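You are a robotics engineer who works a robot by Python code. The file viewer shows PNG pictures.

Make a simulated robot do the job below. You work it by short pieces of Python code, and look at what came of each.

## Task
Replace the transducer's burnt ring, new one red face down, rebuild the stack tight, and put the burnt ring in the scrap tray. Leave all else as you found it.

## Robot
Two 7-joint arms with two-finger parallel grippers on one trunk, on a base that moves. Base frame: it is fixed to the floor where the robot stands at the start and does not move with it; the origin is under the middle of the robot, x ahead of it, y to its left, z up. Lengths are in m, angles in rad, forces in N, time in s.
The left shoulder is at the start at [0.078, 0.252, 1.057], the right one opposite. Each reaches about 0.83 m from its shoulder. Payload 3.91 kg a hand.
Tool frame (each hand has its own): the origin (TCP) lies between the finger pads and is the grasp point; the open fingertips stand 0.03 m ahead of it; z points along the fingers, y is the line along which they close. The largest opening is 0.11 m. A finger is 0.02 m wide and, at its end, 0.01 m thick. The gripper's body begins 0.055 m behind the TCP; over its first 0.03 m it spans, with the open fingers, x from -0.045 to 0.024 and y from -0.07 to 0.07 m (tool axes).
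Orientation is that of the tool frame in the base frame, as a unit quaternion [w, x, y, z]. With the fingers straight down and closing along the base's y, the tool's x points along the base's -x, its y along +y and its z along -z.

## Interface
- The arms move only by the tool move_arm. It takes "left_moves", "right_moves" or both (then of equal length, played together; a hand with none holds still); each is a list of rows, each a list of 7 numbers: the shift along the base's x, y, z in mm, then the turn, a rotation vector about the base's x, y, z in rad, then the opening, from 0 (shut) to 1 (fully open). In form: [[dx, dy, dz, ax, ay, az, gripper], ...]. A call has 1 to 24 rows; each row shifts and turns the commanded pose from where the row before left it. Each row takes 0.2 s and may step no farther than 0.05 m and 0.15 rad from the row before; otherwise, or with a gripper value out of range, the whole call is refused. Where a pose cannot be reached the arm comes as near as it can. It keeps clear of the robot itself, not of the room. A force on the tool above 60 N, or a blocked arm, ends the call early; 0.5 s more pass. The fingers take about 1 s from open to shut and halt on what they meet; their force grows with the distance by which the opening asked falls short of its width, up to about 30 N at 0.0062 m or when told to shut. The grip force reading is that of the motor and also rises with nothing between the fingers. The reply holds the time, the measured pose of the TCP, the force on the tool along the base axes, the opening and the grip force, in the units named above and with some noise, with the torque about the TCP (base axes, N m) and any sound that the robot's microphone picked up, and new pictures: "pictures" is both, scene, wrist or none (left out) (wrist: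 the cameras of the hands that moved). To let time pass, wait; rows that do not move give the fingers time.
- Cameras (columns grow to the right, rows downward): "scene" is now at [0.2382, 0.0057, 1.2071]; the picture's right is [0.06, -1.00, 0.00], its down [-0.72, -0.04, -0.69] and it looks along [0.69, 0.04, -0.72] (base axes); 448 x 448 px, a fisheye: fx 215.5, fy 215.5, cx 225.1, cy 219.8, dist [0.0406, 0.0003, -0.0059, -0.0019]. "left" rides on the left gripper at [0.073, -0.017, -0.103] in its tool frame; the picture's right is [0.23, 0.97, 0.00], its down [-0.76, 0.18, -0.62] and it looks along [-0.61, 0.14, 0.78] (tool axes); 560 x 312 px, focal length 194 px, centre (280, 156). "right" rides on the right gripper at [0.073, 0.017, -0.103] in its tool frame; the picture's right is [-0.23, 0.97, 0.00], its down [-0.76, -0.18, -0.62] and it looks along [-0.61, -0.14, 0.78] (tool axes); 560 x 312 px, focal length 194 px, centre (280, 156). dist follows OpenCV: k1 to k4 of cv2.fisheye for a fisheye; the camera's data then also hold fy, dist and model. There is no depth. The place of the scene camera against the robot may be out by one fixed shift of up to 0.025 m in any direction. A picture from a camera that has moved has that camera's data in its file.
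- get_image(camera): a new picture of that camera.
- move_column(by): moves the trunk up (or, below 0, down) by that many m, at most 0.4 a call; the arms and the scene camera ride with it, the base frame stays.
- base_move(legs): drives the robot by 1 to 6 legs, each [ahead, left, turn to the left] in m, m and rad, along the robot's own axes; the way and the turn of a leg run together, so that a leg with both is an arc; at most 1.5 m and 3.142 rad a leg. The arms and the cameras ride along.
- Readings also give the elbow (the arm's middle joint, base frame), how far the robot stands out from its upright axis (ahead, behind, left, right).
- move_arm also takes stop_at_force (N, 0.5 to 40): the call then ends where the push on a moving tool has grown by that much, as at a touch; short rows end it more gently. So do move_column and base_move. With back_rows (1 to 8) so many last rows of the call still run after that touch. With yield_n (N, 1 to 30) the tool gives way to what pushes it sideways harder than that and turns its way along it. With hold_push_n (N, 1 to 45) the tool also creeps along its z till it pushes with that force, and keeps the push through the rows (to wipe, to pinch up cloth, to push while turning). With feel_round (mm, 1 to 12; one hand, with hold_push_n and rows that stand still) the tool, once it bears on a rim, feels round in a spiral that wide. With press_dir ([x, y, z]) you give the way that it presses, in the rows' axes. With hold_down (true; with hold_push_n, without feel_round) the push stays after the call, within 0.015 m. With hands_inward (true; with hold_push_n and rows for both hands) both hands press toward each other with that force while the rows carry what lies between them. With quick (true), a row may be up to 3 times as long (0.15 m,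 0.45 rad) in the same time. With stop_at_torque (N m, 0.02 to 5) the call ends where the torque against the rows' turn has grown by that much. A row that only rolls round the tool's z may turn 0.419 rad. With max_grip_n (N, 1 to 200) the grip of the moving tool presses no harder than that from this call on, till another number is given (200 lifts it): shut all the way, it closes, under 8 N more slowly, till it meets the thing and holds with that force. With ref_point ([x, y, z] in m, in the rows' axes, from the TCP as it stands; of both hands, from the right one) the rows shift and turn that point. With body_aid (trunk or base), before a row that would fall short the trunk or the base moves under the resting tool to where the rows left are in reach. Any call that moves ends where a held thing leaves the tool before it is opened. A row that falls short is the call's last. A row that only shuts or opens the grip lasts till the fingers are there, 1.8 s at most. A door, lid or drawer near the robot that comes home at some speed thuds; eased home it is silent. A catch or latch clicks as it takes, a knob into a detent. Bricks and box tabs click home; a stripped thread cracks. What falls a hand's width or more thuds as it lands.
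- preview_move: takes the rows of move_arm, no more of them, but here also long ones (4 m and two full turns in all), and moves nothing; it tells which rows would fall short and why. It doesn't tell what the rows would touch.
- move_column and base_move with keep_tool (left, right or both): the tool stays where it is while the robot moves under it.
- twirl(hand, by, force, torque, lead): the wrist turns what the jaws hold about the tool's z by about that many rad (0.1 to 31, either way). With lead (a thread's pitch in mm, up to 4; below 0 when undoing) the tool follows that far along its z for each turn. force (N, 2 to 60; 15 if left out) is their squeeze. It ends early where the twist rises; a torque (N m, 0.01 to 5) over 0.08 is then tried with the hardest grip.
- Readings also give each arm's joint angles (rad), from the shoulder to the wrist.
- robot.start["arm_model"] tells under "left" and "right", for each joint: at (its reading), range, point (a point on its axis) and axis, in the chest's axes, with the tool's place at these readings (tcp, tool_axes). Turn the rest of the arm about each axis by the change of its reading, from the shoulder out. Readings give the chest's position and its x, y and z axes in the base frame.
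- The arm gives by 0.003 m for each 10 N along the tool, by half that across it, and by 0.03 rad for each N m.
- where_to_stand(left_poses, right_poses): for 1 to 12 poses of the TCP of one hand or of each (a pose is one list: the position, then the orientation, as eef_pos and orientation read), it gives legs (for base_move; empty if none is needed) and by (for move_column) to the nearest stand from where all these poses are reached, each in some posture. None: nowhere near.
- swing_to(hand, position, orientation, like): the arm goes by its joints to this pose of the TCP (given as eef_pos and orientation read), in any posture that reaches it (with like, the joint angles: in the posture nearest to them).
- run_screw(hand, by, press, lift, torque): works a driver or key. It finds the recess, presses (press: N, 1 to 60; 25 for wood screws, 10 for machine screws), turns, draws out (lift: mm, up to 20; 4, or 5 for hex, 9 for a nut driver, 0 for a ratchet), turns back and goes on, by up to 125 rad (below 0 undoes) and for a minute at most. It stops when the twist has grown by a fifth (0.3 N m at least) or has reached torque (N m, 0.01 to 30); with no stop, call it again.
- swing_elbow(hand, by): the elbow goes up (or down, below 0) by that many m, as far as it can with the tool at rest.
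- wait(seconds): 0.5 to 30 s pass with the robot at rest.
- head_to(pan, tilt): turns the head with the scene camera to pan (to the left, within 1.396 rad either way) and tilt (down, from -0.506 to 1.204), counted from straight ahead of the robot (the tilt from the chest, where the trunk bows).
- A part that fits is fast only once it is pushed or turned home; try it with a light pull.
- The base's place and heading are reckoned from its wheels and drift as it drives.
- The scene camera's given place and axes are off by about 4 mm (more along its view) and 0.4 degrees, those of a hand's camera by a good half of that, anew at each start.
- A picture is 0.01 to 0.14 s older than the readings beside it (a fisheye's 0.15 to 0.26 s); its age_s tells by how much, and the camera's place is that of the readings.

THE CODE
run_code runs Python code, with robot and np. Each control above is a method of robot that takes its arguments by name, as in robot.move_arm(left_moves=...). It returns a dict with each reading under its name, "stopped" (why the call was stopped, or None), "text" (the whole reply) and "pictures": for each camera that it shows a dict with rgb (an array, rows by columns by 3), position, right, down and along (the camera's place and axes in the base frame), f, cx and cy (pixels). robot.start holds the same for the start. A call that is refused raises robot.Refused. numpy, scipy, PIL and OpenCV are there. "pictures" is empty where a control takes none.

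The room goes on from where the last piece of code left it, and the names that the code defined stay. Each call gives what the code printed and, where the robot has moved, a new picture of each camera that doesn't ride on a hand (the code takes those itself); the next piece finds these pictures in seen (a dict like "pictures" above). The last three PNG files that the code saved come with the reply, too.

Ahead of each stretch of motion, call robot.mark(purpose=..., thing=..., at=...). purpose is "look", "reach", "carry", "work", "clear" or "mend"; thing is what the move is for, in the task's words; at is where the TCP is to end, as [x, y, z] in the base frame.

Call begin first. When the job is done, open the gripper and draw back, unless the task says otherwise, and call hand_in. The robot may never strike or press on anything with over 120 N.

Request:
begin()

```text
The code runs in /workdir/runs/start0.
time: 0.0
left_eef_pos: [0.3774, 0.211, 1.0109]
left_orientation: [0.0, -0.001, 1.0, -0.001]
left_wrist_force: [1.0, 0.8, 0.6]
left_wrist_torque: [0.03, 0.0, -0.01]
left_gripper_width: 0.1102
left_finger_force: 0.1
left_joint angles: [2.253, 0.887, -1.189, 2.238, 1.934, -1.887, 1.424]
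left_elbow: [0.308, 0.4947, 1.097]
right_eef_pos: [0.4232, -0.0913, 1.0706]
right_orientation: [0.0, 0.0, 1.0, 0.001]
right_wrist_force: [0.3, 0.1, 0.2]
right_wrist_torque: [0.0, 0.0, 0.0]
right_gripper_width: 0.1103
right_finger_force: 0.1
right_joint angles: [2.302, 0.422, -1.124, 1.859, -1.255, 2.011, -1.599]
right_elbow: [0.3839, -0.3648, 1.1206]
trunk travel left (down, up): [-0.32, 0.194]
robot x, y, heading: [-0.0023, -0.0025, -0.0]
stands out: [0.478, 0.312, 0.565, 0.434]
chest position: [0.0606, -0.0002, 1.0682]
chest axes: [[0.8431, 0.0, -0.5378], [0.0, 1.0, 0.0], [0.5378, 0.0, 0.8431]]
head pan, tilt: [0.058, 0.808]
at 0 s; pictures: scene
```

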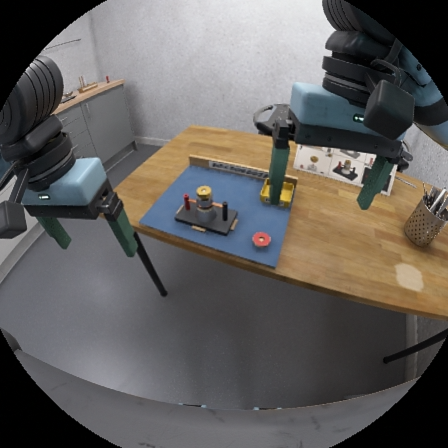

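```python
from PIL import Image
import cv2, json
print({k:v for k,v in robot.start.items() if k not in('pictures','text')})
def save(p,name,scale=1,crop=None):
    a=p['rgb'] if isinstance(p,dict) else p
    im=Image.fromarray(np.asarray(a).astype('uint8'))
    if crop: im=im.crop(crop)
    if scale!=1: im=im.resize((int(im.width*scale),int(im.height*scale)),Image.LANCZOS)
    im.save(name)
P={}
for c in ['scene','left','right']:
    r=robot.get_image(camera=c)
    print(r.keys())
    P[c]=r['pictures'][c]
    print({k:v for k,v in P[c].items() if k!='rgb'})
save(P['scene'],'s.png',4,(130,110,448,300))
save(P['left'],'l.png',2)
save(P['right'],'r.png',2)
```

```text
{'stopped': None, 'time': 0.0, 'left_eef_pos': [0.3774, 0.211, 1.0109], 'left_orientation': [0.0, -0.001, 1.0, -0.001], 'left_wrist_force': [1.0, 0.8, 0.6], 'left_wrist_torque': [0.03, 0.0, -0.01], 'left_gripper_width': 0.1102, 'left_finger_force': 0.1, 'left_joint angles': [2.253, 0.887, -1.189, 2.238, 1.934, -1.887, 1.424], 'left_elbow': [0.308, 0.4947, 1.097], 'right_eef_pos': [0.4232, -0.0913, 1.0706], 'right_orientation': [0.0, 0.0, 1.0, 0.001], 'right_wrist_force': [0.3, 0.1, 0.2], 'right_wrist_torque': [0.0, 0.0, 0.0], 'right_gripper_width': 0.1103, 'right_finger_force': 0.1, 'right_joint angles': [2.302, 0.422, -1.124, 1.859, -1.255, 2.011, -1.599], 'right_elbow': [0.3839, -0.3648, 1.1206], 'trunk travel left (down, up)': [-0.32, 0.194], 'robot x, y, heading': [-0.0023, -0.0025, -0.0], 'stands out': [0.478, 0.312, 0.565, 0.434], 'chest position': [0.0606, -0.0002, 1.0682], 'chest axes': [[0.8431, 0.0, -0.5378], [0.0, 1.0, 0.0], [0.5378, 0.0, 0.8431]], 'head pan, tilt': [0.058, 0.808], 'arm_model': {'left': {'at': [2.25305, 0.88663, -1.18857, 2.23734, 1.93313, -1.88653, 1.42384], 'range': [[-1.15192,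 2.96706], [-0.40143, 2.56563], [-2.56563, 2.56563], [0.03491, 2.51327], [-2.86234, 2.86234], [-2.00713, 2.00713], [-3.00197, 3.00197]], 'point': [[0.02, 0.182, 0.0], [0.02, 0.252, 0.0], [0.069, 0.3294, 0.0398], [0.1929, 0.4923, 0.1549], [0.2056, 0.4073, 0.2113], [0.1953, 0.2109, 0.2818], [0.2249, 0.2109, 0.2354]], 'axis': [[0.0, -1.0, 0.0], [-0.6305, 0.0, 0.7762], [-0.4906, -0.775, -0.3985], [0.8094, -0.2358, -0.5379], [0.0495, 0.94, -0.3375], [-0.8341, -0.1469, -0.5316], [-0.5376, 0.0007, 0.8432]], 'slides': [False, False, False, False, False, False, False], 'tcp': [0.2974, 0.2108, 0.1215], 'tool_axes': [[-0.8432, -0.0006, -0.5376], [-0.0001, 1.0, -0.0009], [0.5376, -0.0007, -0.8432]]}, 'right': {'at': [2.30139, 0.42237, -1.12312, 1.85912, -1.25576, 2.00992, -1.5989], 'range': [[-1.15192, 2.96706], [-0.40143, 2.56563], [-2.56563, 2.56563], [0.03491, 2.51327], [-2.86234, 2.86234], [-2.00713, 2.00713], [-3.00197, 3.00197]], 'point': [[0.02, -0.182, 0.0], [0.02, -0.252, 0.0], [0.0878, -0.2929, 0.0608], [0.2457, -0.3638, 0.2196], [0.2448, -0.2796, 0.2786], [0.2017, -0.0905, 0.3564], [0.2313, -0.0906, 0.31]], 'axis': [[0.0, -1.0, 0.0], [0.6673, 0.0, -0.7448], [0.6793, -0.4099, 0.6087], [-0.7337, -0.3948, 0.553], [-0.2062, 0.9049, 0.3723], [-0.8429, 0.029, -0.5373], [0.5375, -0.0004, -0.8433]], 'slides': [False, False, False, False, False, False, False], 'tcp': [0.3039, -0.0906, 0.1962], 'tool_axes': [[-0.8433, 0.0008, -0.5375], [0.0009, 1.0, 0.0001], [0.5375, -0.0004, -0.8433]]}}}
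dict_keys(['stopped', 'text', 'taken', 'pictures'])
{'position': array([0.2382, 0.0057, 1.2071]), 'right': array([ 0.0582, -0.9983,  0.    ]), 'down': array([-0.7219, -0.0421, -0.6907]), 'along': array([ 0.6895,  0.0402, -0.7232]), 'f': 215.5, 'cx': 225.1, 'cy': 219.8, 'fy': 215.5, 'dist': array([ 0.0406,  0.0003, -0.0059, -0.0019]), 'model': 'fisheye', 'age_s': 0.21}
dict_keys(['stopped', 'text', 'taken', 'pictures'])
{'position': array([0.3026, 0.1935, 1.1146]), 'right': array([-2.283e-01,  9.736e-01, -2.000e-04]), 'down': array([0.7618, 0.1787, 0.6228]), 'along': array([ 0.6063,  0.1421, -0.7824]), 'f': 193.8, 'cx': 280.0, 'cy': 156.0, 'age_s': 0.079}
dict_keys(['stopped', 'text', 'taken', 'pictures'])
{'position': array([ 0.3482, -0.0723,  1.1725]), 'right': array([ 0.2274,  0.9738, -0.0024]), 'down': array([ 0.763 , -0.1767,  0.6218]), 'along': array([ 0.6051, -0.1432, -0.7832]), 'f': 193.8, 'cx': 280.0, 'cy': 156.0, 'age_s': 0.089}
at 0 s; pictures: s.png, l.png, r.png
```

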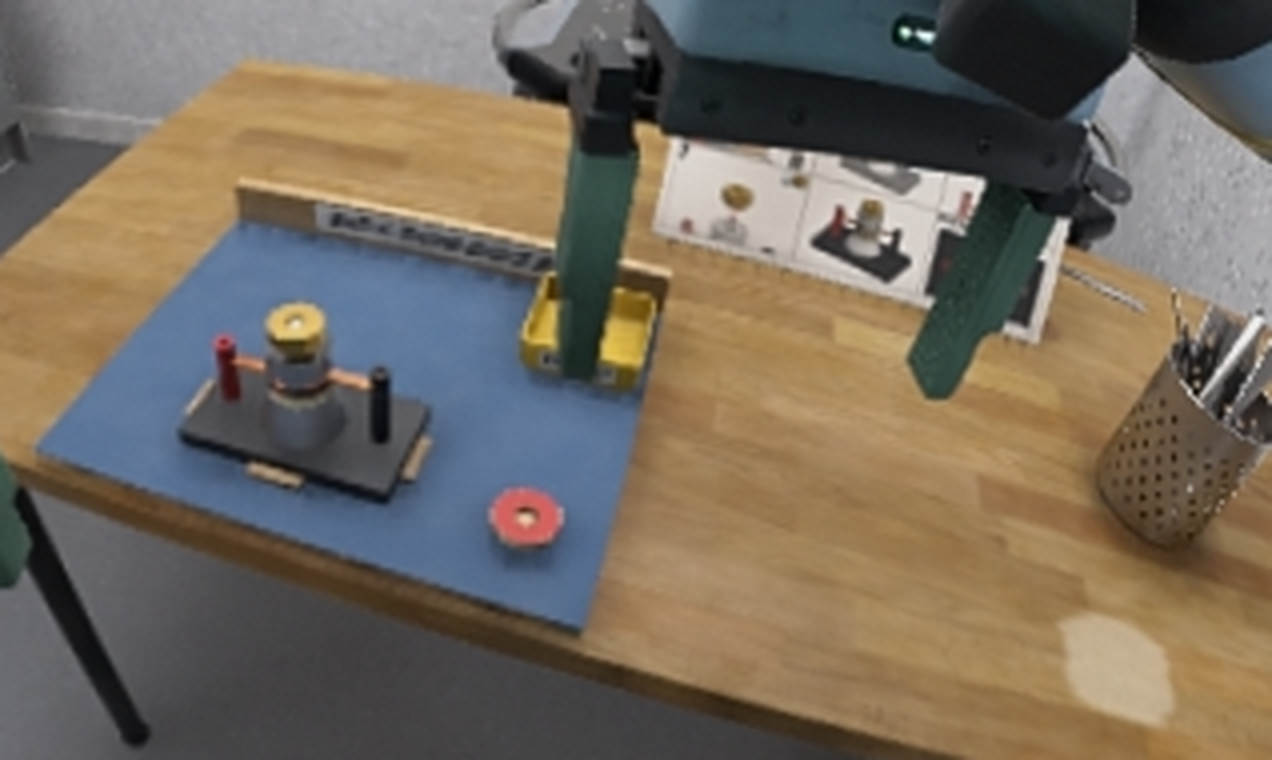

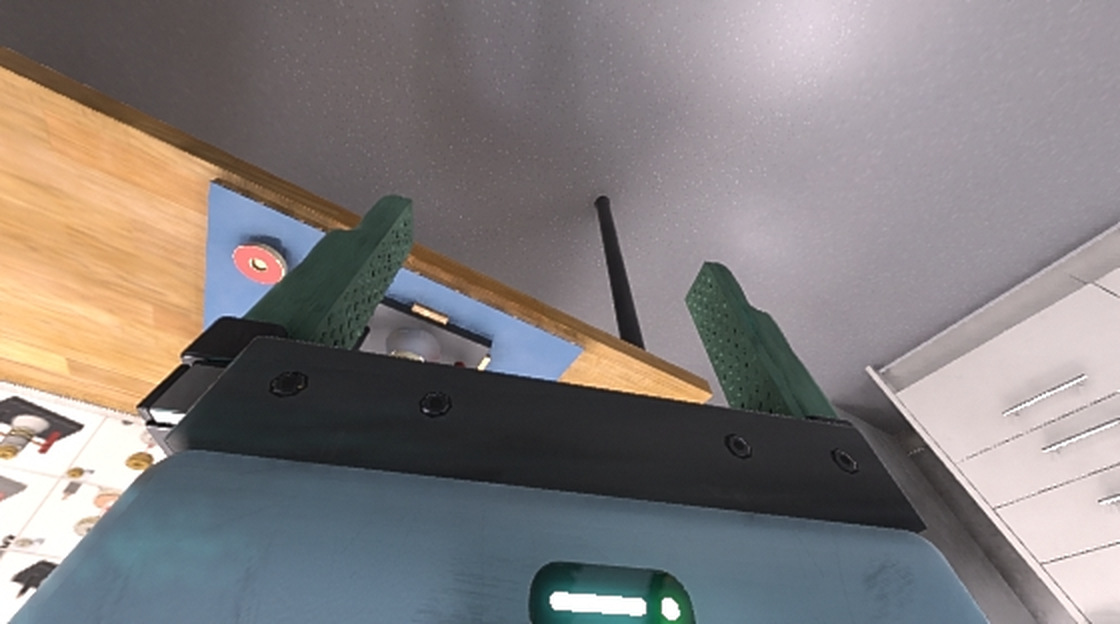

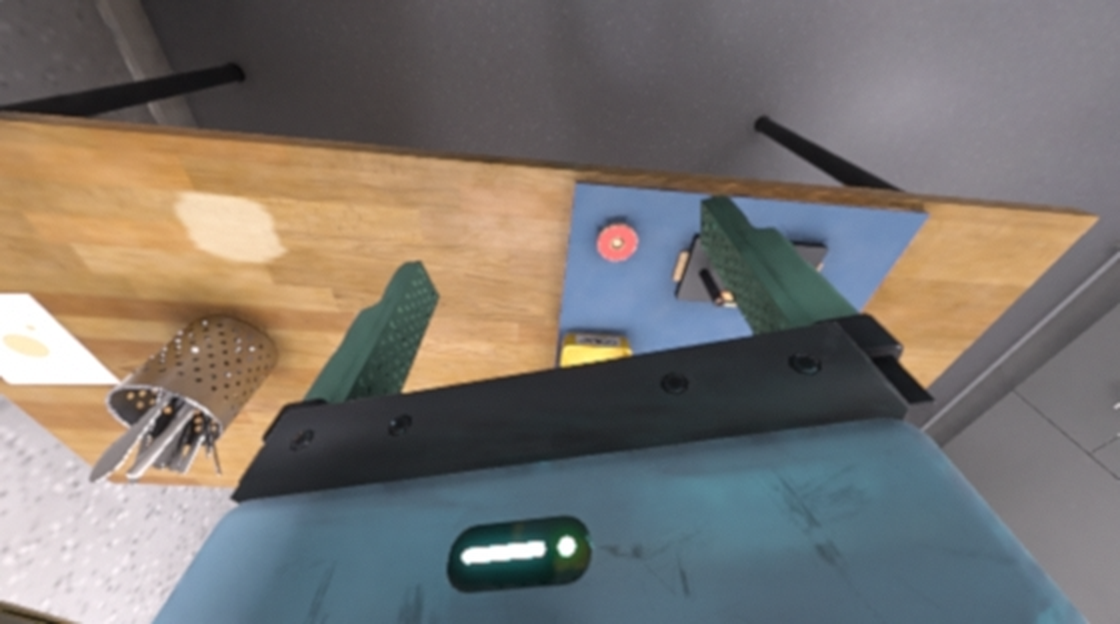

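```python
from scipy.spatial.transform import Rotation as Rot
def ray(p,u,v):
    if p.get('model')=='fisheye':
        K=np.array([[p['f'],0,p['cx']],[0,p['fy'],p['cy']],[0,0,1.]])
        x,y=cv2.fisheye.undistortPoints(np.array([[[u,v]]],float),K,np.array(p['dist'],float))[0,0]
    else:
        x=(u-p['cx'])/p['f']; y=(v-p['cy'])/p['f']
    d=x*np.array(p['right'])+y*np.array(p['down'])+np.array(p['along'])
    return np.array(p['position'],float),d/np.linalg.norm(d)
def proj(p,X):
    X=np.atleast_2d(np.array(X,float))-p['position']
    c=np.stack([X@p['right'],X@p['down'],X@p['along']],1)
    if p.get('model')=='fisheye':
        r=np.hypot(c[:,0],c[:,1]); th=np.arctan2(r,c[:,2]); k=p['dist']
        td=th*(1+k[0]*th**2+k[1]*th**4+k[2]*th**6+k[3]*th**8)
        return np.stack([p['cx']+p['f']*td*c[:,0]/r,p['cy']+p['fy']*td*c[:,1]/r],1)
    return np.stack([p['cx']+p['f']*c[:,0]/c[:,2],p['cy']+p['f']*c[:,1]/c[:,2]],1)
def onz(p,u,v,z):
    o,d=ray(p,u,v); return o+d*(z-o[2])/d[2]
def tri(obs):
    A=np.zeros((3,3));b=np.zeros(3);R=[]
    for p,u,v in obs:
        o,d=ray(p,u,v);M=np.eye(3)-np.outer(d,d);A+=M;b+=M@o;R.append((M,o))
    X=np.linalg.solve(A,b)
    return X,[round(float(np.linalg.norm(M@(X-o)))*1000,1) for M,o in R]
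np.set_printoptions(precision=4,suppress=True)
S,L,R_=P['scene'],P['left'],P['right']
def sc(x,y): return (130+x/4-0.375,110+y/4-.375)
print('ring',tri([(S,*sc(527,517)),(L,260/2,264/2),(R_,618/2,243/2)]))
print('mat near right',tri([(S,*sc(582,628)),(L,211/2,180/2),(R_,576/2,183/2)]))
print('mat near left',tri([(S,*sc(39,449)),(L,582/2,347/2),(R_,928/2,213/2)]))
save(S,'s.png',10,(160,160,290,260))
```

```text
ring (array([ 0.5761, -0.0603,  0.7774]), [9.6, 4.3, 5.8])
mat near right (array([ 0.5018, -0.0929,  0.7639]), [9.9, 5.3, 5.1])
mat near left (array([0.633 , 0.2933, 0.7556]), [12.2, 6.4, 7.3])
at 0 s; pictures: s.png
```

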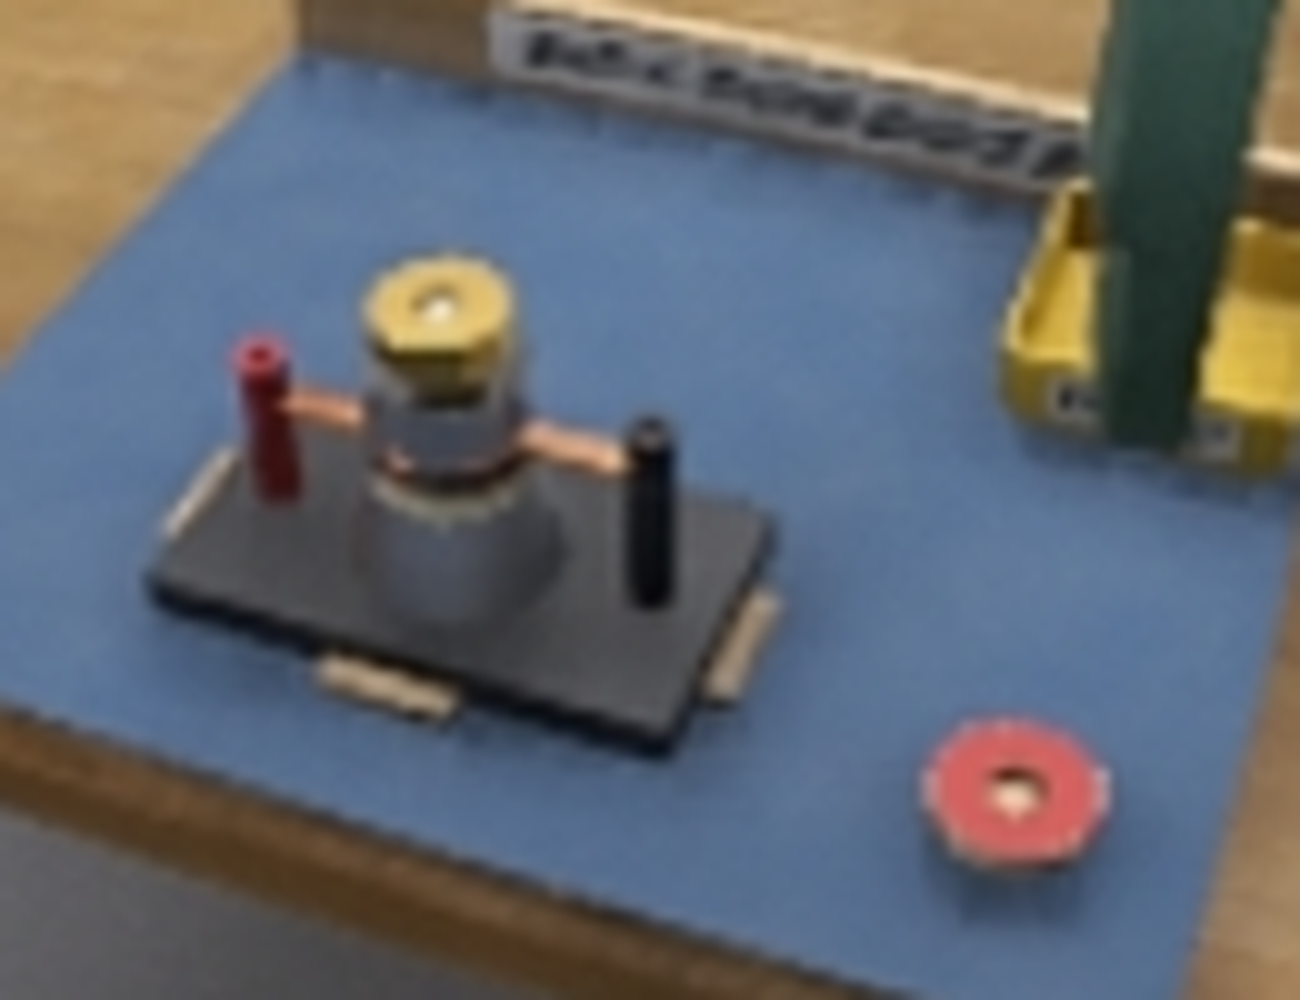

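```python
def avg(cam,n=8):
    ps=[robot.get_image(camera=cam)['pictures'][cam] for i in range(n)]
    p=dict(ps[-1]); p['rgb']=np.mean([q['rgb'].astype(float) for q in ps],0).round().astype('uint8')
    for k in['position','right','down','along']: p[k]=np.mean([q[k] for q in ps],0)
    return p
print('ring',tri([(L,260/2,264/2),(R_,618/2,243/2)]))
print('mat near right',tri([(L,211/2,180/2),(R_,576/2,183/2)]))
print('mat near left',tri([(L,582/2,347/2),(R_,928/2,213/2)]))
print('leg',tri([(L,601/2,201/2),(R_,761/2,122/2)]))
S0,L0,R0=avg('scene'),avg('left'),avg('right')
save(S0,'s.png',10,(160,160,290,260))
Image.fromarray(L0['rgb']).crop((0,170,120,312)).rotate(180).resize((960,1136),Image.LANCZOS).save('l.png')
Image.fromarray(L0['rgb']).crop((95,80,300,200)).resize((1230,720),Image.LANCZOS).save('l2.png')
```

```text
ring (array([ 0.5733, -0.0569,  0.7749]), [1.2, 1.2])
mat near right (array([ 0.4992, -0.0906,  0.7594]), [0.6, 0.6])
mat near left (array([0.6308, 0.2991, 0.7509]), [2.7, 2.7])
leg (array([ 0.7361,  0.4247, -0.0335]), [1.4, 1.4])
at 0 s; pictures: s.png, l.png, l2.png
```

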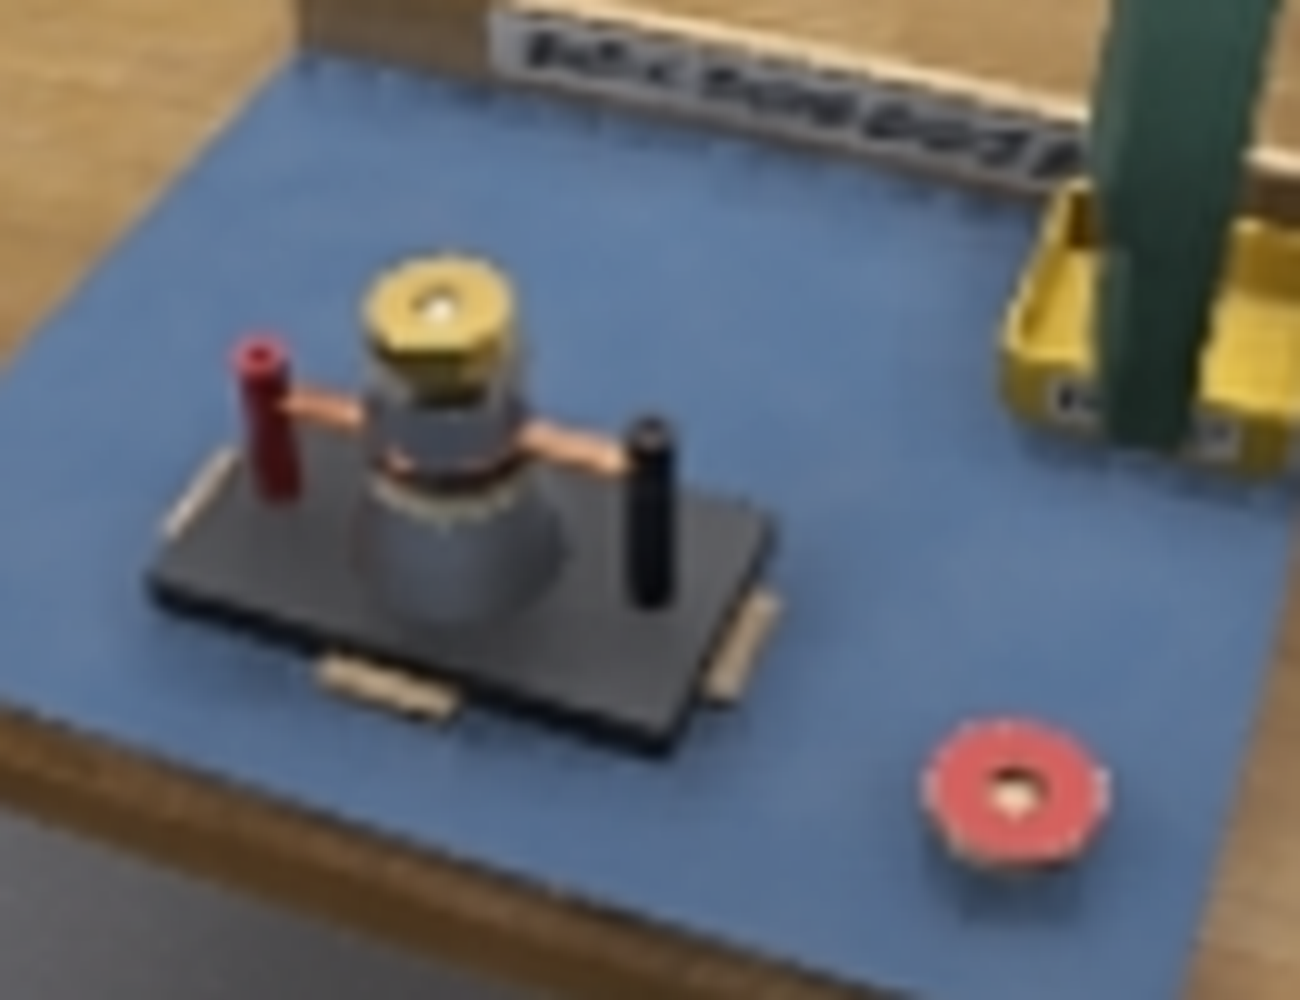

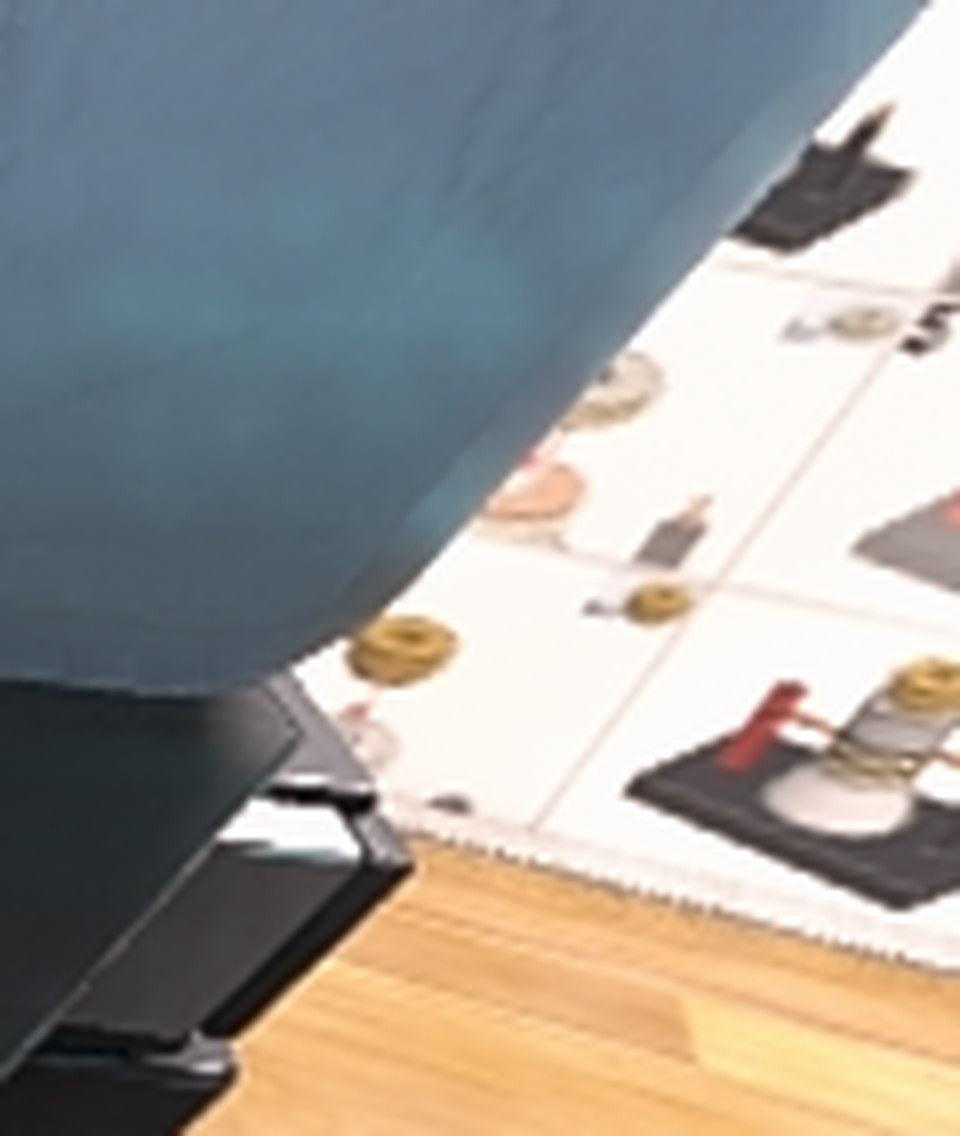

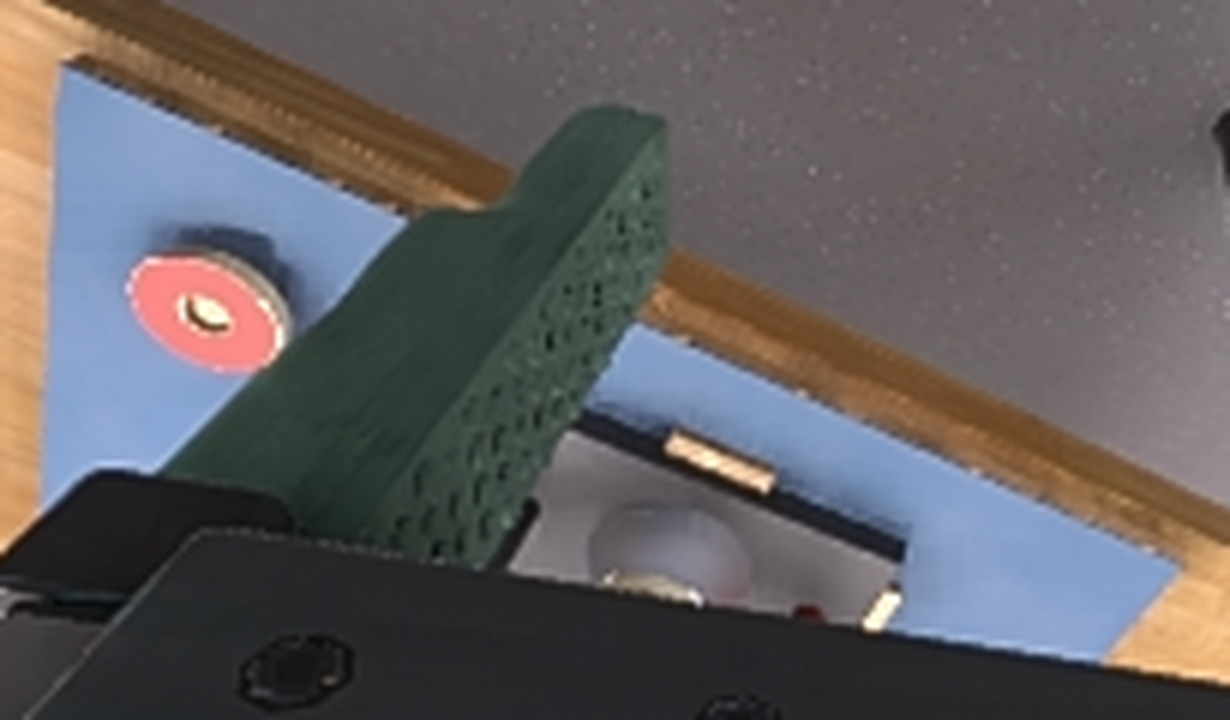

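```python
from scipy.optimize import least_squares
pts=[((527,517),(260/2,264/2),(618/2,243/2),False),((582,628),(211/2,180/2),(576/2,183/2),True),((39,449),(582/2,347/2),(928/2,213/2),True)]
def res(x):
    p=dict(S0);p['position']=S0['position']+x[:3];r=[]
    for i,(s,l,rr,t) in enumerate(pts):
        X=x[4+3*i:7+3*i]
        r+=list(proj(p,X)[0]-sc(*s))+list(proj(L0,X)[0]-np.array(l)+.25)+list(proj(R0,X)[0]-np.array(rr)+.25)
        if t:r.append((X[2]-x[3])*1e4)
    return np.r_[r,x[:3]/0.015]
o=least_squares(res,np.r_[0,0,0,.757,.573,-.057,.775,.5,-.09,.757,.63,.3,.757]);print(o.x,o.fun)
soff=o.x[:3];Sc=dict(S0);Sc['position']=S0['position']+soff;zt=o.x[3]
def s10(x,y): return (160+x/10-.45,160+y/10-.45)
for n,(x,y,z) in dict(plateNL=(145,572,zt+.01),plateNR=(668,735,zt+.01),plateFR=(775,512,zt+.01),blackfoot=(650,590,zt+.01),redfoot=(278,487,zt+.01),nut=(438,305,zt+.1),nut2=(438,305,zt+.09)).items(): print(n,onz(Sc,*s10(x,y),z))
for n,(x,y,z) in dict(trayNL=(525,372,zt),trayNR=(636,392,zt),matFL=(240,222,zt),cardNL=(655,232,zt),cardNR=(1038,343,zt),cup=(1160,510,zt)).items(): print(n,onz(Sc,*sc(x,y),z))
def Rdown(yaw): return Rot.from_rotvec([0,0,yaw])*Rot.from_rotvec([0,np.pi,0])
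def q(R): x=R.as_quat(); return [float(x[3]),float(x[0]),float(x[1]),float(x[2])]
def Rq(w): return Rot.from_quat([w[1],w[2],w[3],w[0]])
ya=-0.326
print(robot.where_to_stand(left_poses=[[.65,.09,.87]+q(Rdown(ya)),[.65,.09,.95]+q(Rdown(ya)),[.72,.2,.79]+q(Rdown(ya)),[.72,-.12,.82]+q(Rdown(ya))],right_poses=[[.573,-.057,.8]+q(Rdown(ya))]))
```

```text
[-0.0138  0.009  -0.0032  0.7564  0.5732 -0.0577  0.7738  0.5001 -0.0921
  0.7564  0.6264  0.2944  0.7564] [-0.2943 -0.3193 -0.0357 -0.7485  0.0505  0.5488  0.2783  0.1872  0.5656
 -0.451  -0.2492  0.5342  0.0233 -0.1325  0.3094 -1.1271 -0.8267  1.1016
  0.9351 -0.0233 -0.9222  0.5977 -0.2125]
plateNL [0.6451 0.1872 0.7664]
plateNR [0.5932 0.0328 0.7664]
plateFR [0.6801 0.0062 0.7664]
blackfoot [0.6463 0.0408 0.7664]
redfoot [0.6826 0.1544 0.7664]
nut [0.659  0.0965 0.8564]
nut2 [0.6715 0.0989 0.8464]
trayNL [ 0.7321 -0.0683  0.7564]
trayNR [ 0.7151 -0.1554  0.7564]
matFL [0.9395 0.196  0.7564]
cardNL [ 0.9534 -0.2149  0.7564]
cardNR [ 0.8254 -0.6123  0.7564]
cup [ 0.6072 -0.6422  0.7564]
{'stopped': None, 'text': 'legs: [[0.225, -0.075, 0.0]]\nby: 0.0', 'legs': [[0.225, -0.075, 0.0]], 'by': 0.0, 'pictures': {}}
at 0 s; pictures: scene
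```

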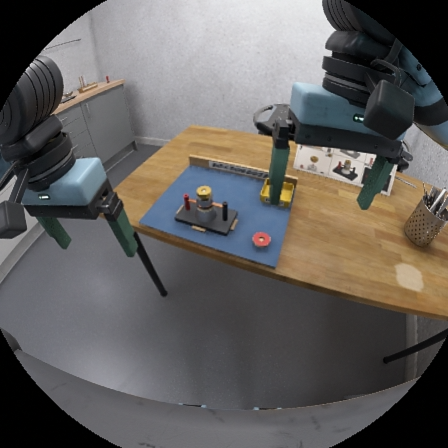

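```python
robot.mark(purpose="reach",thing="transducer",at=[0.633,0.233,1.011])
r=robot.base_move(legs=[[0.182,0.184,-0.32]])
print(r['text']);last=r
S1,L1,R1=avg('scene',4),avg('left',4),avg('right',4)
save(S1,'s.png',4,(90,100,400,330));save(L1,'l.png',2);save(R1,'r.png',2)
```

```text
time: 2.3
left_eef_pos: [0.6301, 0.2294, 1.0109]
left_orientation: [0.0, 0.159, 0.987, 0.0]
left_wrist_force: [-0.8, 0.1, -0.3]
left_wrist_torque: [0.0, -0.07, 0.01]
left_gripper_width: 0.1102
left_finger_force: 0.1
left_joint angles: [2.253, 0.887, -1.189, 2.238, 1.934, -1.887, 1.424]
left_elbow: [0.6551, 0.5175, 1.0961]
right_eef_pos: [0.5784, -0.0721, 1.0706]
right_orientation: [0.0, 0.16, 0.987, 0.0]
right_wrist_force: [0.3, 0.4, 0.4]
right_wrist_torque: [0.04, -0.03, -0.02]
right_gripper_width: 0.1103
right_finger_force: 0.1
right_joint angles: [2.302, 0.422, -1.124, 1.859, -1.255, 2.011, -1.599]
right_elbow: [0.4583, -0.3185, 1.1224]
trunk travel left (down, up): [-0.32, 0.194]
robot x, y, heading: [0.2078, 0.1475, -0.322]
stands out: [0.477, 0.313, 0.564, 0.435]
chest position: [0.2629, 0.1288, 1.0673]
chest axes: [[0.8006, -0.2651, -0.5374], [0.3146, 0.9492, 0.0005], [0.5099, -0.1695, 0.8433]]
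head pan, tilt: [0.058, 0.808]
at 2 s; pictures: scene, s.png, l.png, r.png
```

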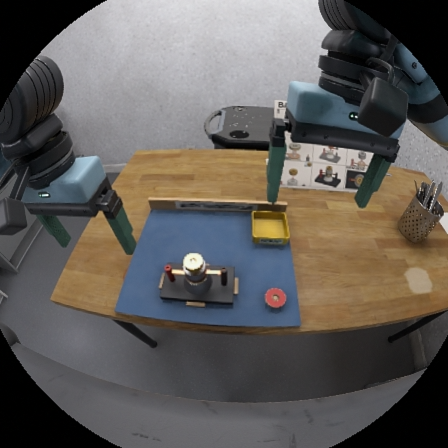

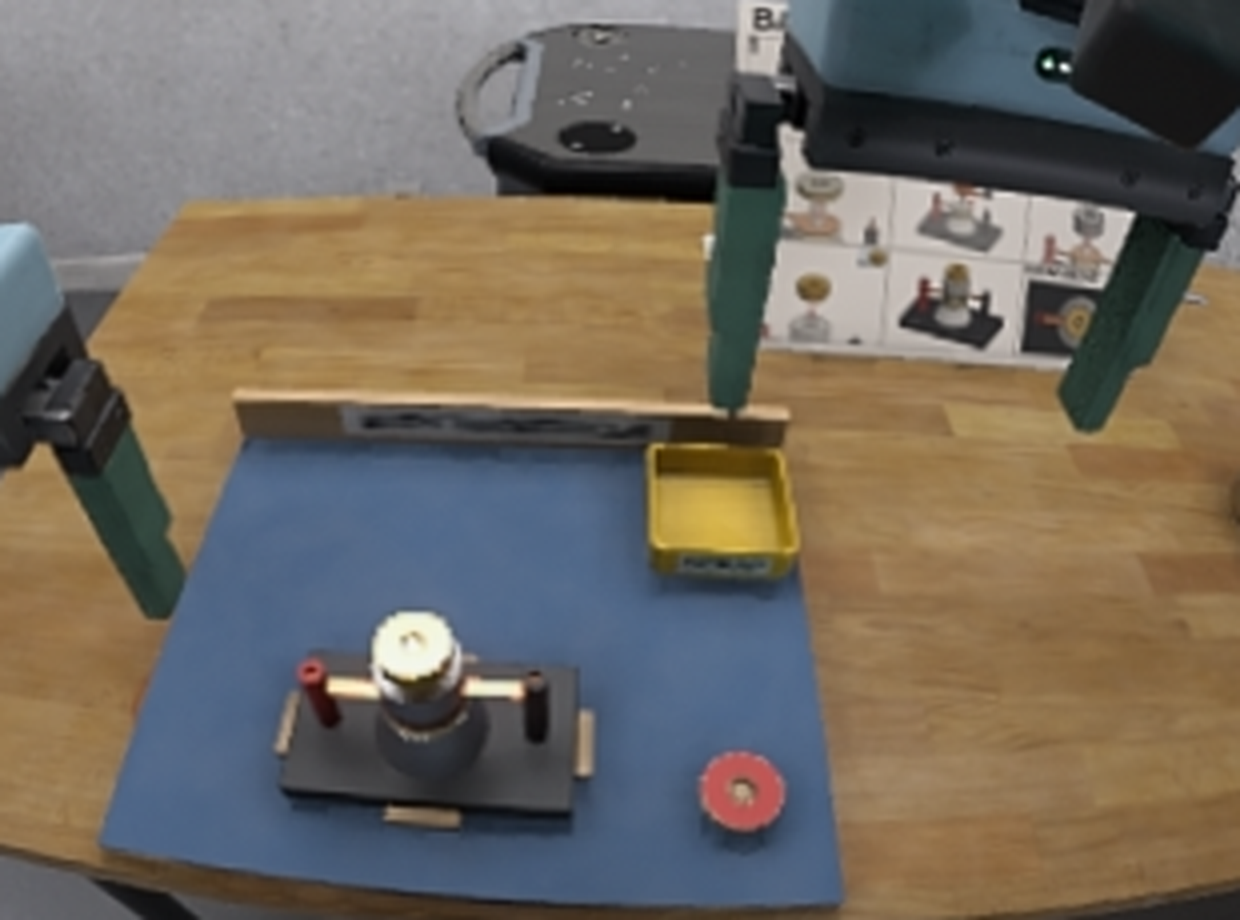

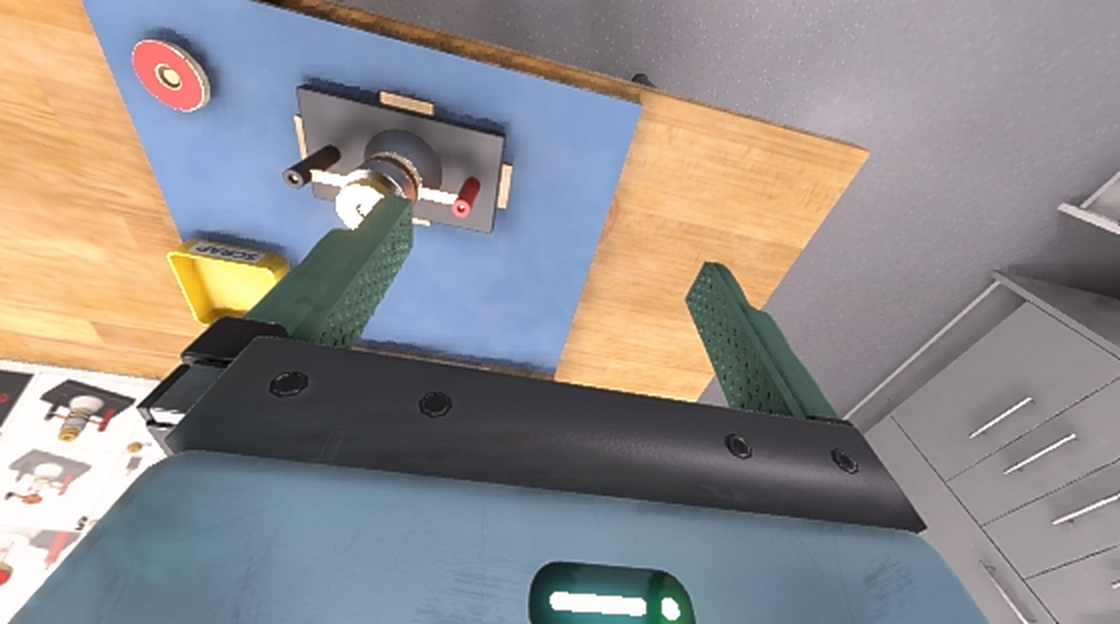

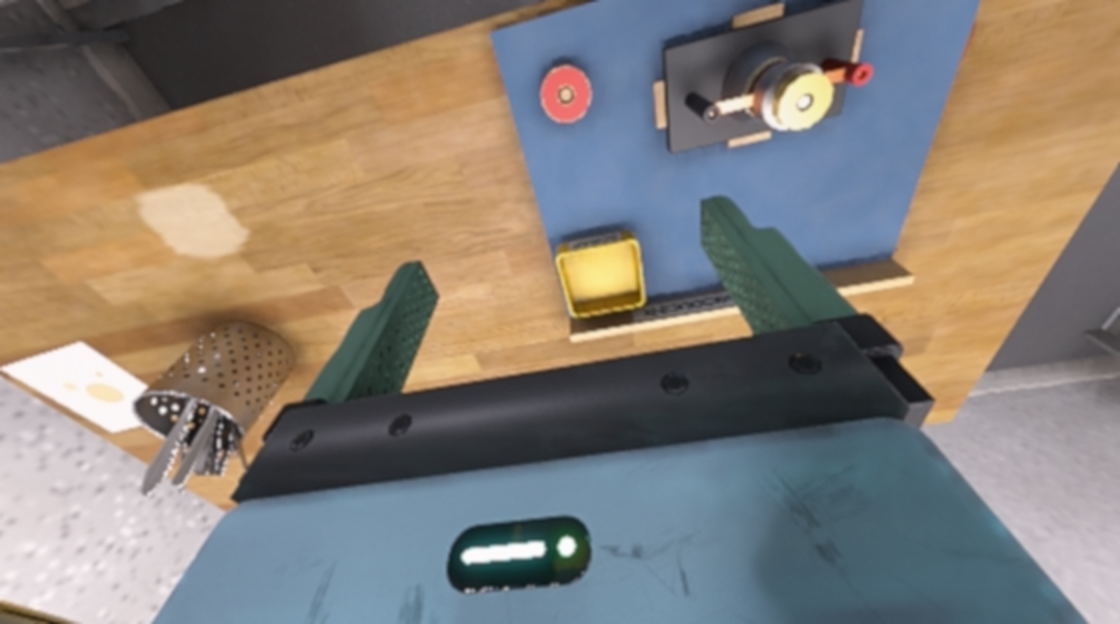

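```python
save(S1,'s.png',8,(150,240,300,320));save(L1,'l.png',6,(60,10,270,130));save(R1,'r.png',6,(240,0,450,90))
```

```text
at 2 s; pictures: s.png, l.png, r.png
```

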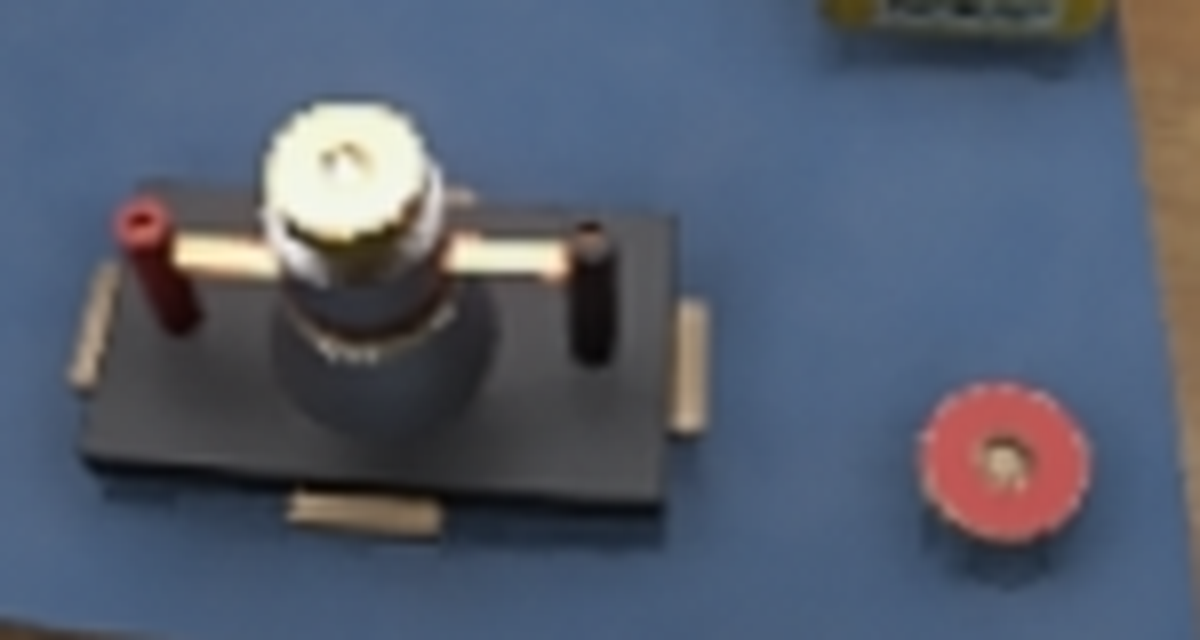

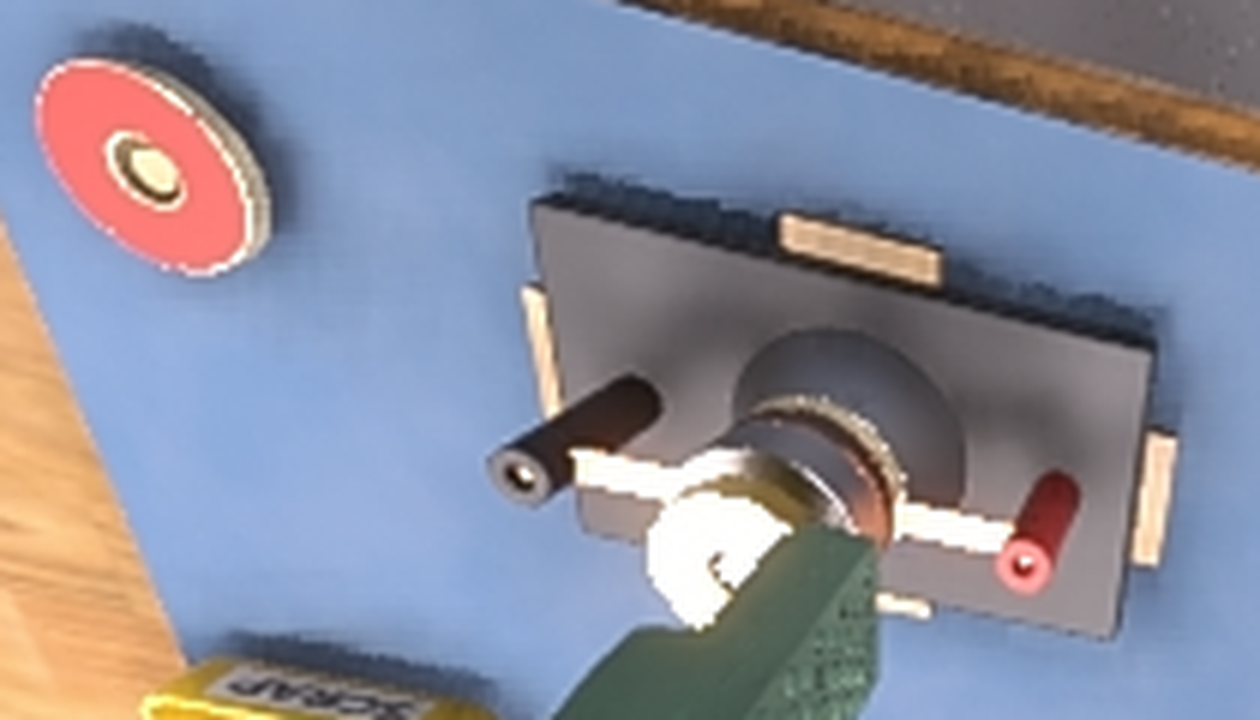

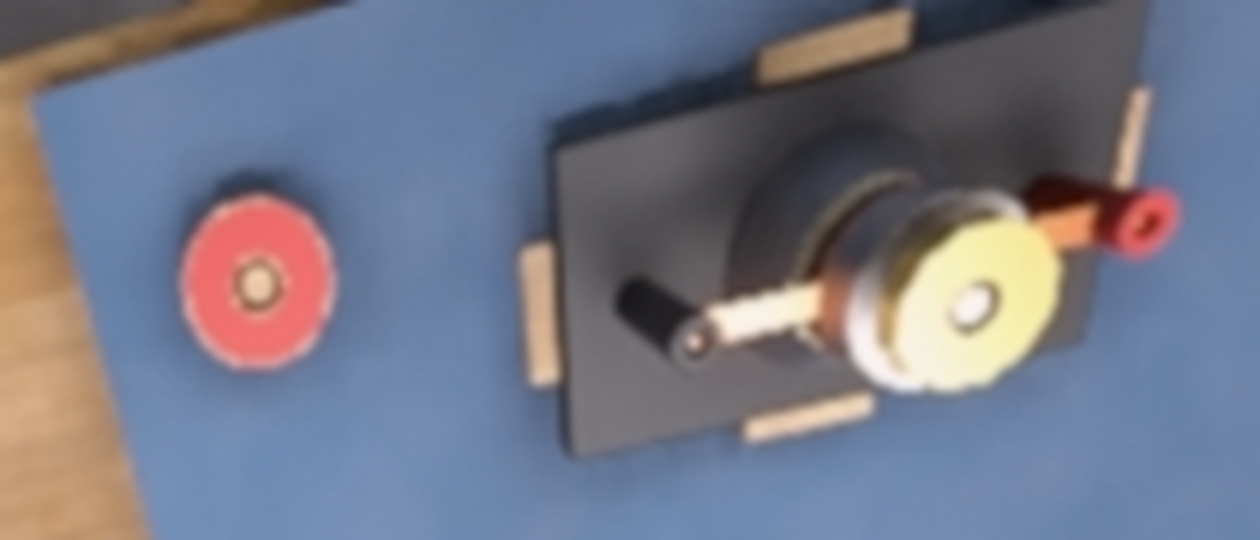

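```python
H=-0.322
RH=Rot.from_rotvec([0,0,H]);MH=RH.as_matrix()
def W(a,l,z): return MH@np.array([a,l,z],float)
def T(X): return np.array(X)@MH
def cr(x0,y0,s): return lambda x,y:(x0+(x+.5)/s-.5,y0+(y+.5)/s-.5)
fs,fl,fr=cr(150,240,8),cr(60,10,6),cr(240,0,6)
obs=dict(ring=[fs(1005,461),fl(146,169),fr(258,283)],black=[fs(594,240),fl(519,475),fr(695,342)],red=[fs(143,220),fl(1024,565),fr(1147,222)],
 pNR=[fs(663,497),fl(531,203),fr(556,153)],pNL=[fs(80,449),fl(1153,352),None],pFR=[fs(680,214),fl(581,529),fr(572,457)],pFL=[None,fl(1116,638),None],nut=[fs(345,166),None,fr(976,304)])
Sc=dict(S1);Sc['position']=S1['position']+MH@soff
for k,o in obs.items():
    ob=[(p,*uv) for p,uv in zip([Sc,L1,R1],o) if uv]
    if len(ob)>1:
        X,e=tri(ob);print(k,T(X),e, T(tri(ob[1:])[0]) if len(ob)==3 else '')
for uv in [(183,283),(335,283),(258,193),(258,372)]: print(T(onz(R1,*fr(*uv),.775)))
print(T(last['left_eef_pos']),T(last['right_eef_pos']),T([.2078,.1475,0]))
```

```text
ring [0.5615 0.1223 0.774 ] [2.0, 0.8, 1.4] [0.5619 0.121  0.7736]
black [0.5922 0.2339 0.833 ] [2.4, 1.2, 1.5] [0.5928 0.2326 0.8329]
red [0.5939 0.352  0.821 ] [2.6, 0.8, 2.0] [0.5943 0.3509 0.8195]
pNR [0.5491 0.2132 0.7707] [2.4, 1.3, 1.8] [0.5494 0.2117 0.7695]
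pNL [0.547  0.3735 0.7741] [0.4, 0.4] 
pFR [0.6362 0.2126 0.7726] [1.8, 0.5, 1.6] [0.6365 0.2114 0.7714]
nut [0.5957 0.296  0.8508] [1.6, 1.6] 
[0.5568 0.099  0.775 ]
[0.5672 0.1437 0.775 ]
[0.5395 0.1261 0.775 ]
[0.5861 0.1157 0.775 ]
[0.5251 0.417  1.0109] [0.5715 0.1146 1.0706] [0.1504 0.2057 0.    ]
at 2 s; pictures: none, as the robot has not moved
```

```python
from scipy.interpolate import PchipInterpolator
from scipy.spatial.transform import Slerp
cmd={h:dict(p=np.array(last[h+'_eef_pos']),R=Rdown(H),g=1.0) for h in('left','right')}
def RD(deg): return Rdown(H+np.radians(deg))
def dense(h,wps,rad=0.02):
    # wps: list of (pos,R or None,grip or None); corners rounded
    ps=[cmd[h]['p']];Rs=[cmd[h]['R']];gs=[cmd[h]['g']]
    for p,R,g in wps:
        ps.append(np.array(p,float));Rs.append(R if R is not None else Rs[-1]);gs.append(g if g is not None else gs[-1])
    n=len(wps);t=np.linspace(0,n,200*n+1);ps=np.array(ps)
    lin=lambda tt:np.stack([np.interp(tt,range(n+1),ps[:,k]) for k in range(3)],-1)
    Pp=lin(t)
    for i in range(1,n):
        a=min(.5,rad/max(np.linalg.norm(ps[i]-ps[i-1]),1e-6));b=min(.5,rad/max(np.linalg.norm(ps[i+1]-ps[i]),1e-6))
        m=(t>=i-a)&(t<=i+b);u=np.interp(t[m],[i-a,i,i+b],[0,.5,1])[:,None]
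        Pp[m]=(1-u)**2*lin(i-a)+2*u*(1-u)*ps[i]+u**2*lin(i+b)
    sl=Slerp(range(n+1),Rot.concatenate(Rs));RR=sl(t)
    return t,Pp,sl,np.interp(t,range(n+1),gs),np.linalg.norm(np.diff(Pp,axis=0),axis=1),(RR[1:]*RR[:-1].inv()).magnitude()
def plan(paths,v=0.04,w=0.135,rad=0.02,nmin=2):
    D={h:dense(h,wp,rad) for h,wp in paths.items()}
    C={h:np.r_[0,np.cumsum(np.maximum(d[4]/v,d[5]/w)+1e-7)] for h,d in D.items()}
    need=max(c[-1] for c in C.values());N=nmin
    while True:
        k=np.arange(N);wt=np.minimum(1,np.minimum((k+1)*.45,(N-k)*.36))
        if wt.sum()>=need:break
        N+=1
    s=np.r_[0,np.cumsum(wt)]/wt.sum();out={};end={}
    for h,(t,Pp,sl,G,_,_) in D.items():
        tt=np.clip(np.interp(s*C[h][-1],C[h],t),0,t[-1]);tt[-1]=t[-1]
        p=np.stack([np.interp(tt,t,Pp[:,k]) for k in range(3)],1);R=sl(tt);g=np.interp(tt,t,G)
        out[h]=np.c_[np.diff(p,axis=0)*1000,(R[1:]*R[:-1].inv()).as_rotvec(),g[1:]].tolist()
        end[h]=dict(p=p[-1],R=R[-1],g=float(g[-1]))
    return out,end
def show(r,hs=('left','right')):
    for h in hs:
        e=(Rq(r[h+'_orientation'])*cmd[h]['R'].inv()).as_rotvec()
        print(h,'T',T(r[h+'_eef_pos']),'err mm',np.round(T(np.array(r[h+'_eef_pos'])-cmd[h]['p'])*1000,1),'rot',np.round(T(e),3),'F',np.round(T(r[h+'_wrist_force']),1),'tq',r[h+'_wrist_torque'],'w',r[h+'_gripper_width'],'gf',r[h+'_finger_force'],'q',r[h+'_joint angles'])
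    ex={k:v for k,v in r.items() if not k.startswith(('left_','right_','chest','pictures','text','trunk','robot x','stands','head'))}
    print(ex)
def sync(h,r=None):
    r=r or last;cmd[h]['p']=np.array(r[h+'_eef_pos']);cmd[h]['R']=Rq(r[h+'_orientation'])
def go(left=None,right=None,v=0.04,w=0.135,rad=0.02,nmin=2,prev=False,**kw):
    global last
    paths={h:x for h,x in(('left',left),('right',right)) if x}
    rows,end=plan(paths,v,w,rad,nmin);N=len(next(iter(rows.values())))
    if prev:
        if N>24: rows,end=plan(paths,v*N/20,w*N/20,rad,nmin)
        print(N,robot.preview_move(**{h+'_moves':x for h,x in rows.items()})['text']);return
    for i in range(0,N,24):
        last=robot.move_arm(**{h+'_moves':x[i:i+24] for h,x in rows.items()},**kw)
        if last['stopped']:break
    for h in paths: cmd[h]=end[h]
    show(last,paths)
    if last['stopped']:
        for h in paths: sync(h)
    return last
lw=[(W(.593,.292,.95),RD(-55),.65),(W(.593,.292,.925),RD(-60),.6)];rw=[(W(.53,.01,.89),RD(15),.6)]
go(lw,rw,prev=True)
robot.mark(purpose="reach",thing="nut of the stack",at=W(.593,.292,.925).tolist())
go(lw,rw)
S2,L2,R2=avg('scene',4),avg('left',4),avg('right',4)
save(S2,'s.png',8,(255,90,395,205));save(L2,'l.png',2.5);save(R2,'r.png',2.5)
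```

```text
10 every row is in reach
left T [0.5934 0.2924 0.9247] err mm [ 0.4  0.4 -0.3] rot [-0.001  0.003 -0.002] F [-0.1  0.1 -0.9] tq [-0.01, -0.01, -0.03] w 0.0653 gf 0.1 q [2.18, 0.499, -1.442, 1.958, 1.663, -1.693, 0.417]
right T [0.5304 0.0119 0.8884] err mm [ 0.4  1.9 -1.6] rot [0.002 0.001 0.002] F [-0.3  0.2  1. ] tq [0.01, 0.01, 0.0] w 0.0675 gf 0.1 q [2.145, 0.902, -1.499, 2.327, -1.513, 1.621, -1.977]
{'stopped': None, 'time': 4.9, "left joints allow a turn about the tool's z of": [3.316, -2.618], "right joints allow a turn about the tool's z of": [4.887, -1.047]}
at 5 s; pictures: scene, s.png, l.png, r.png
```

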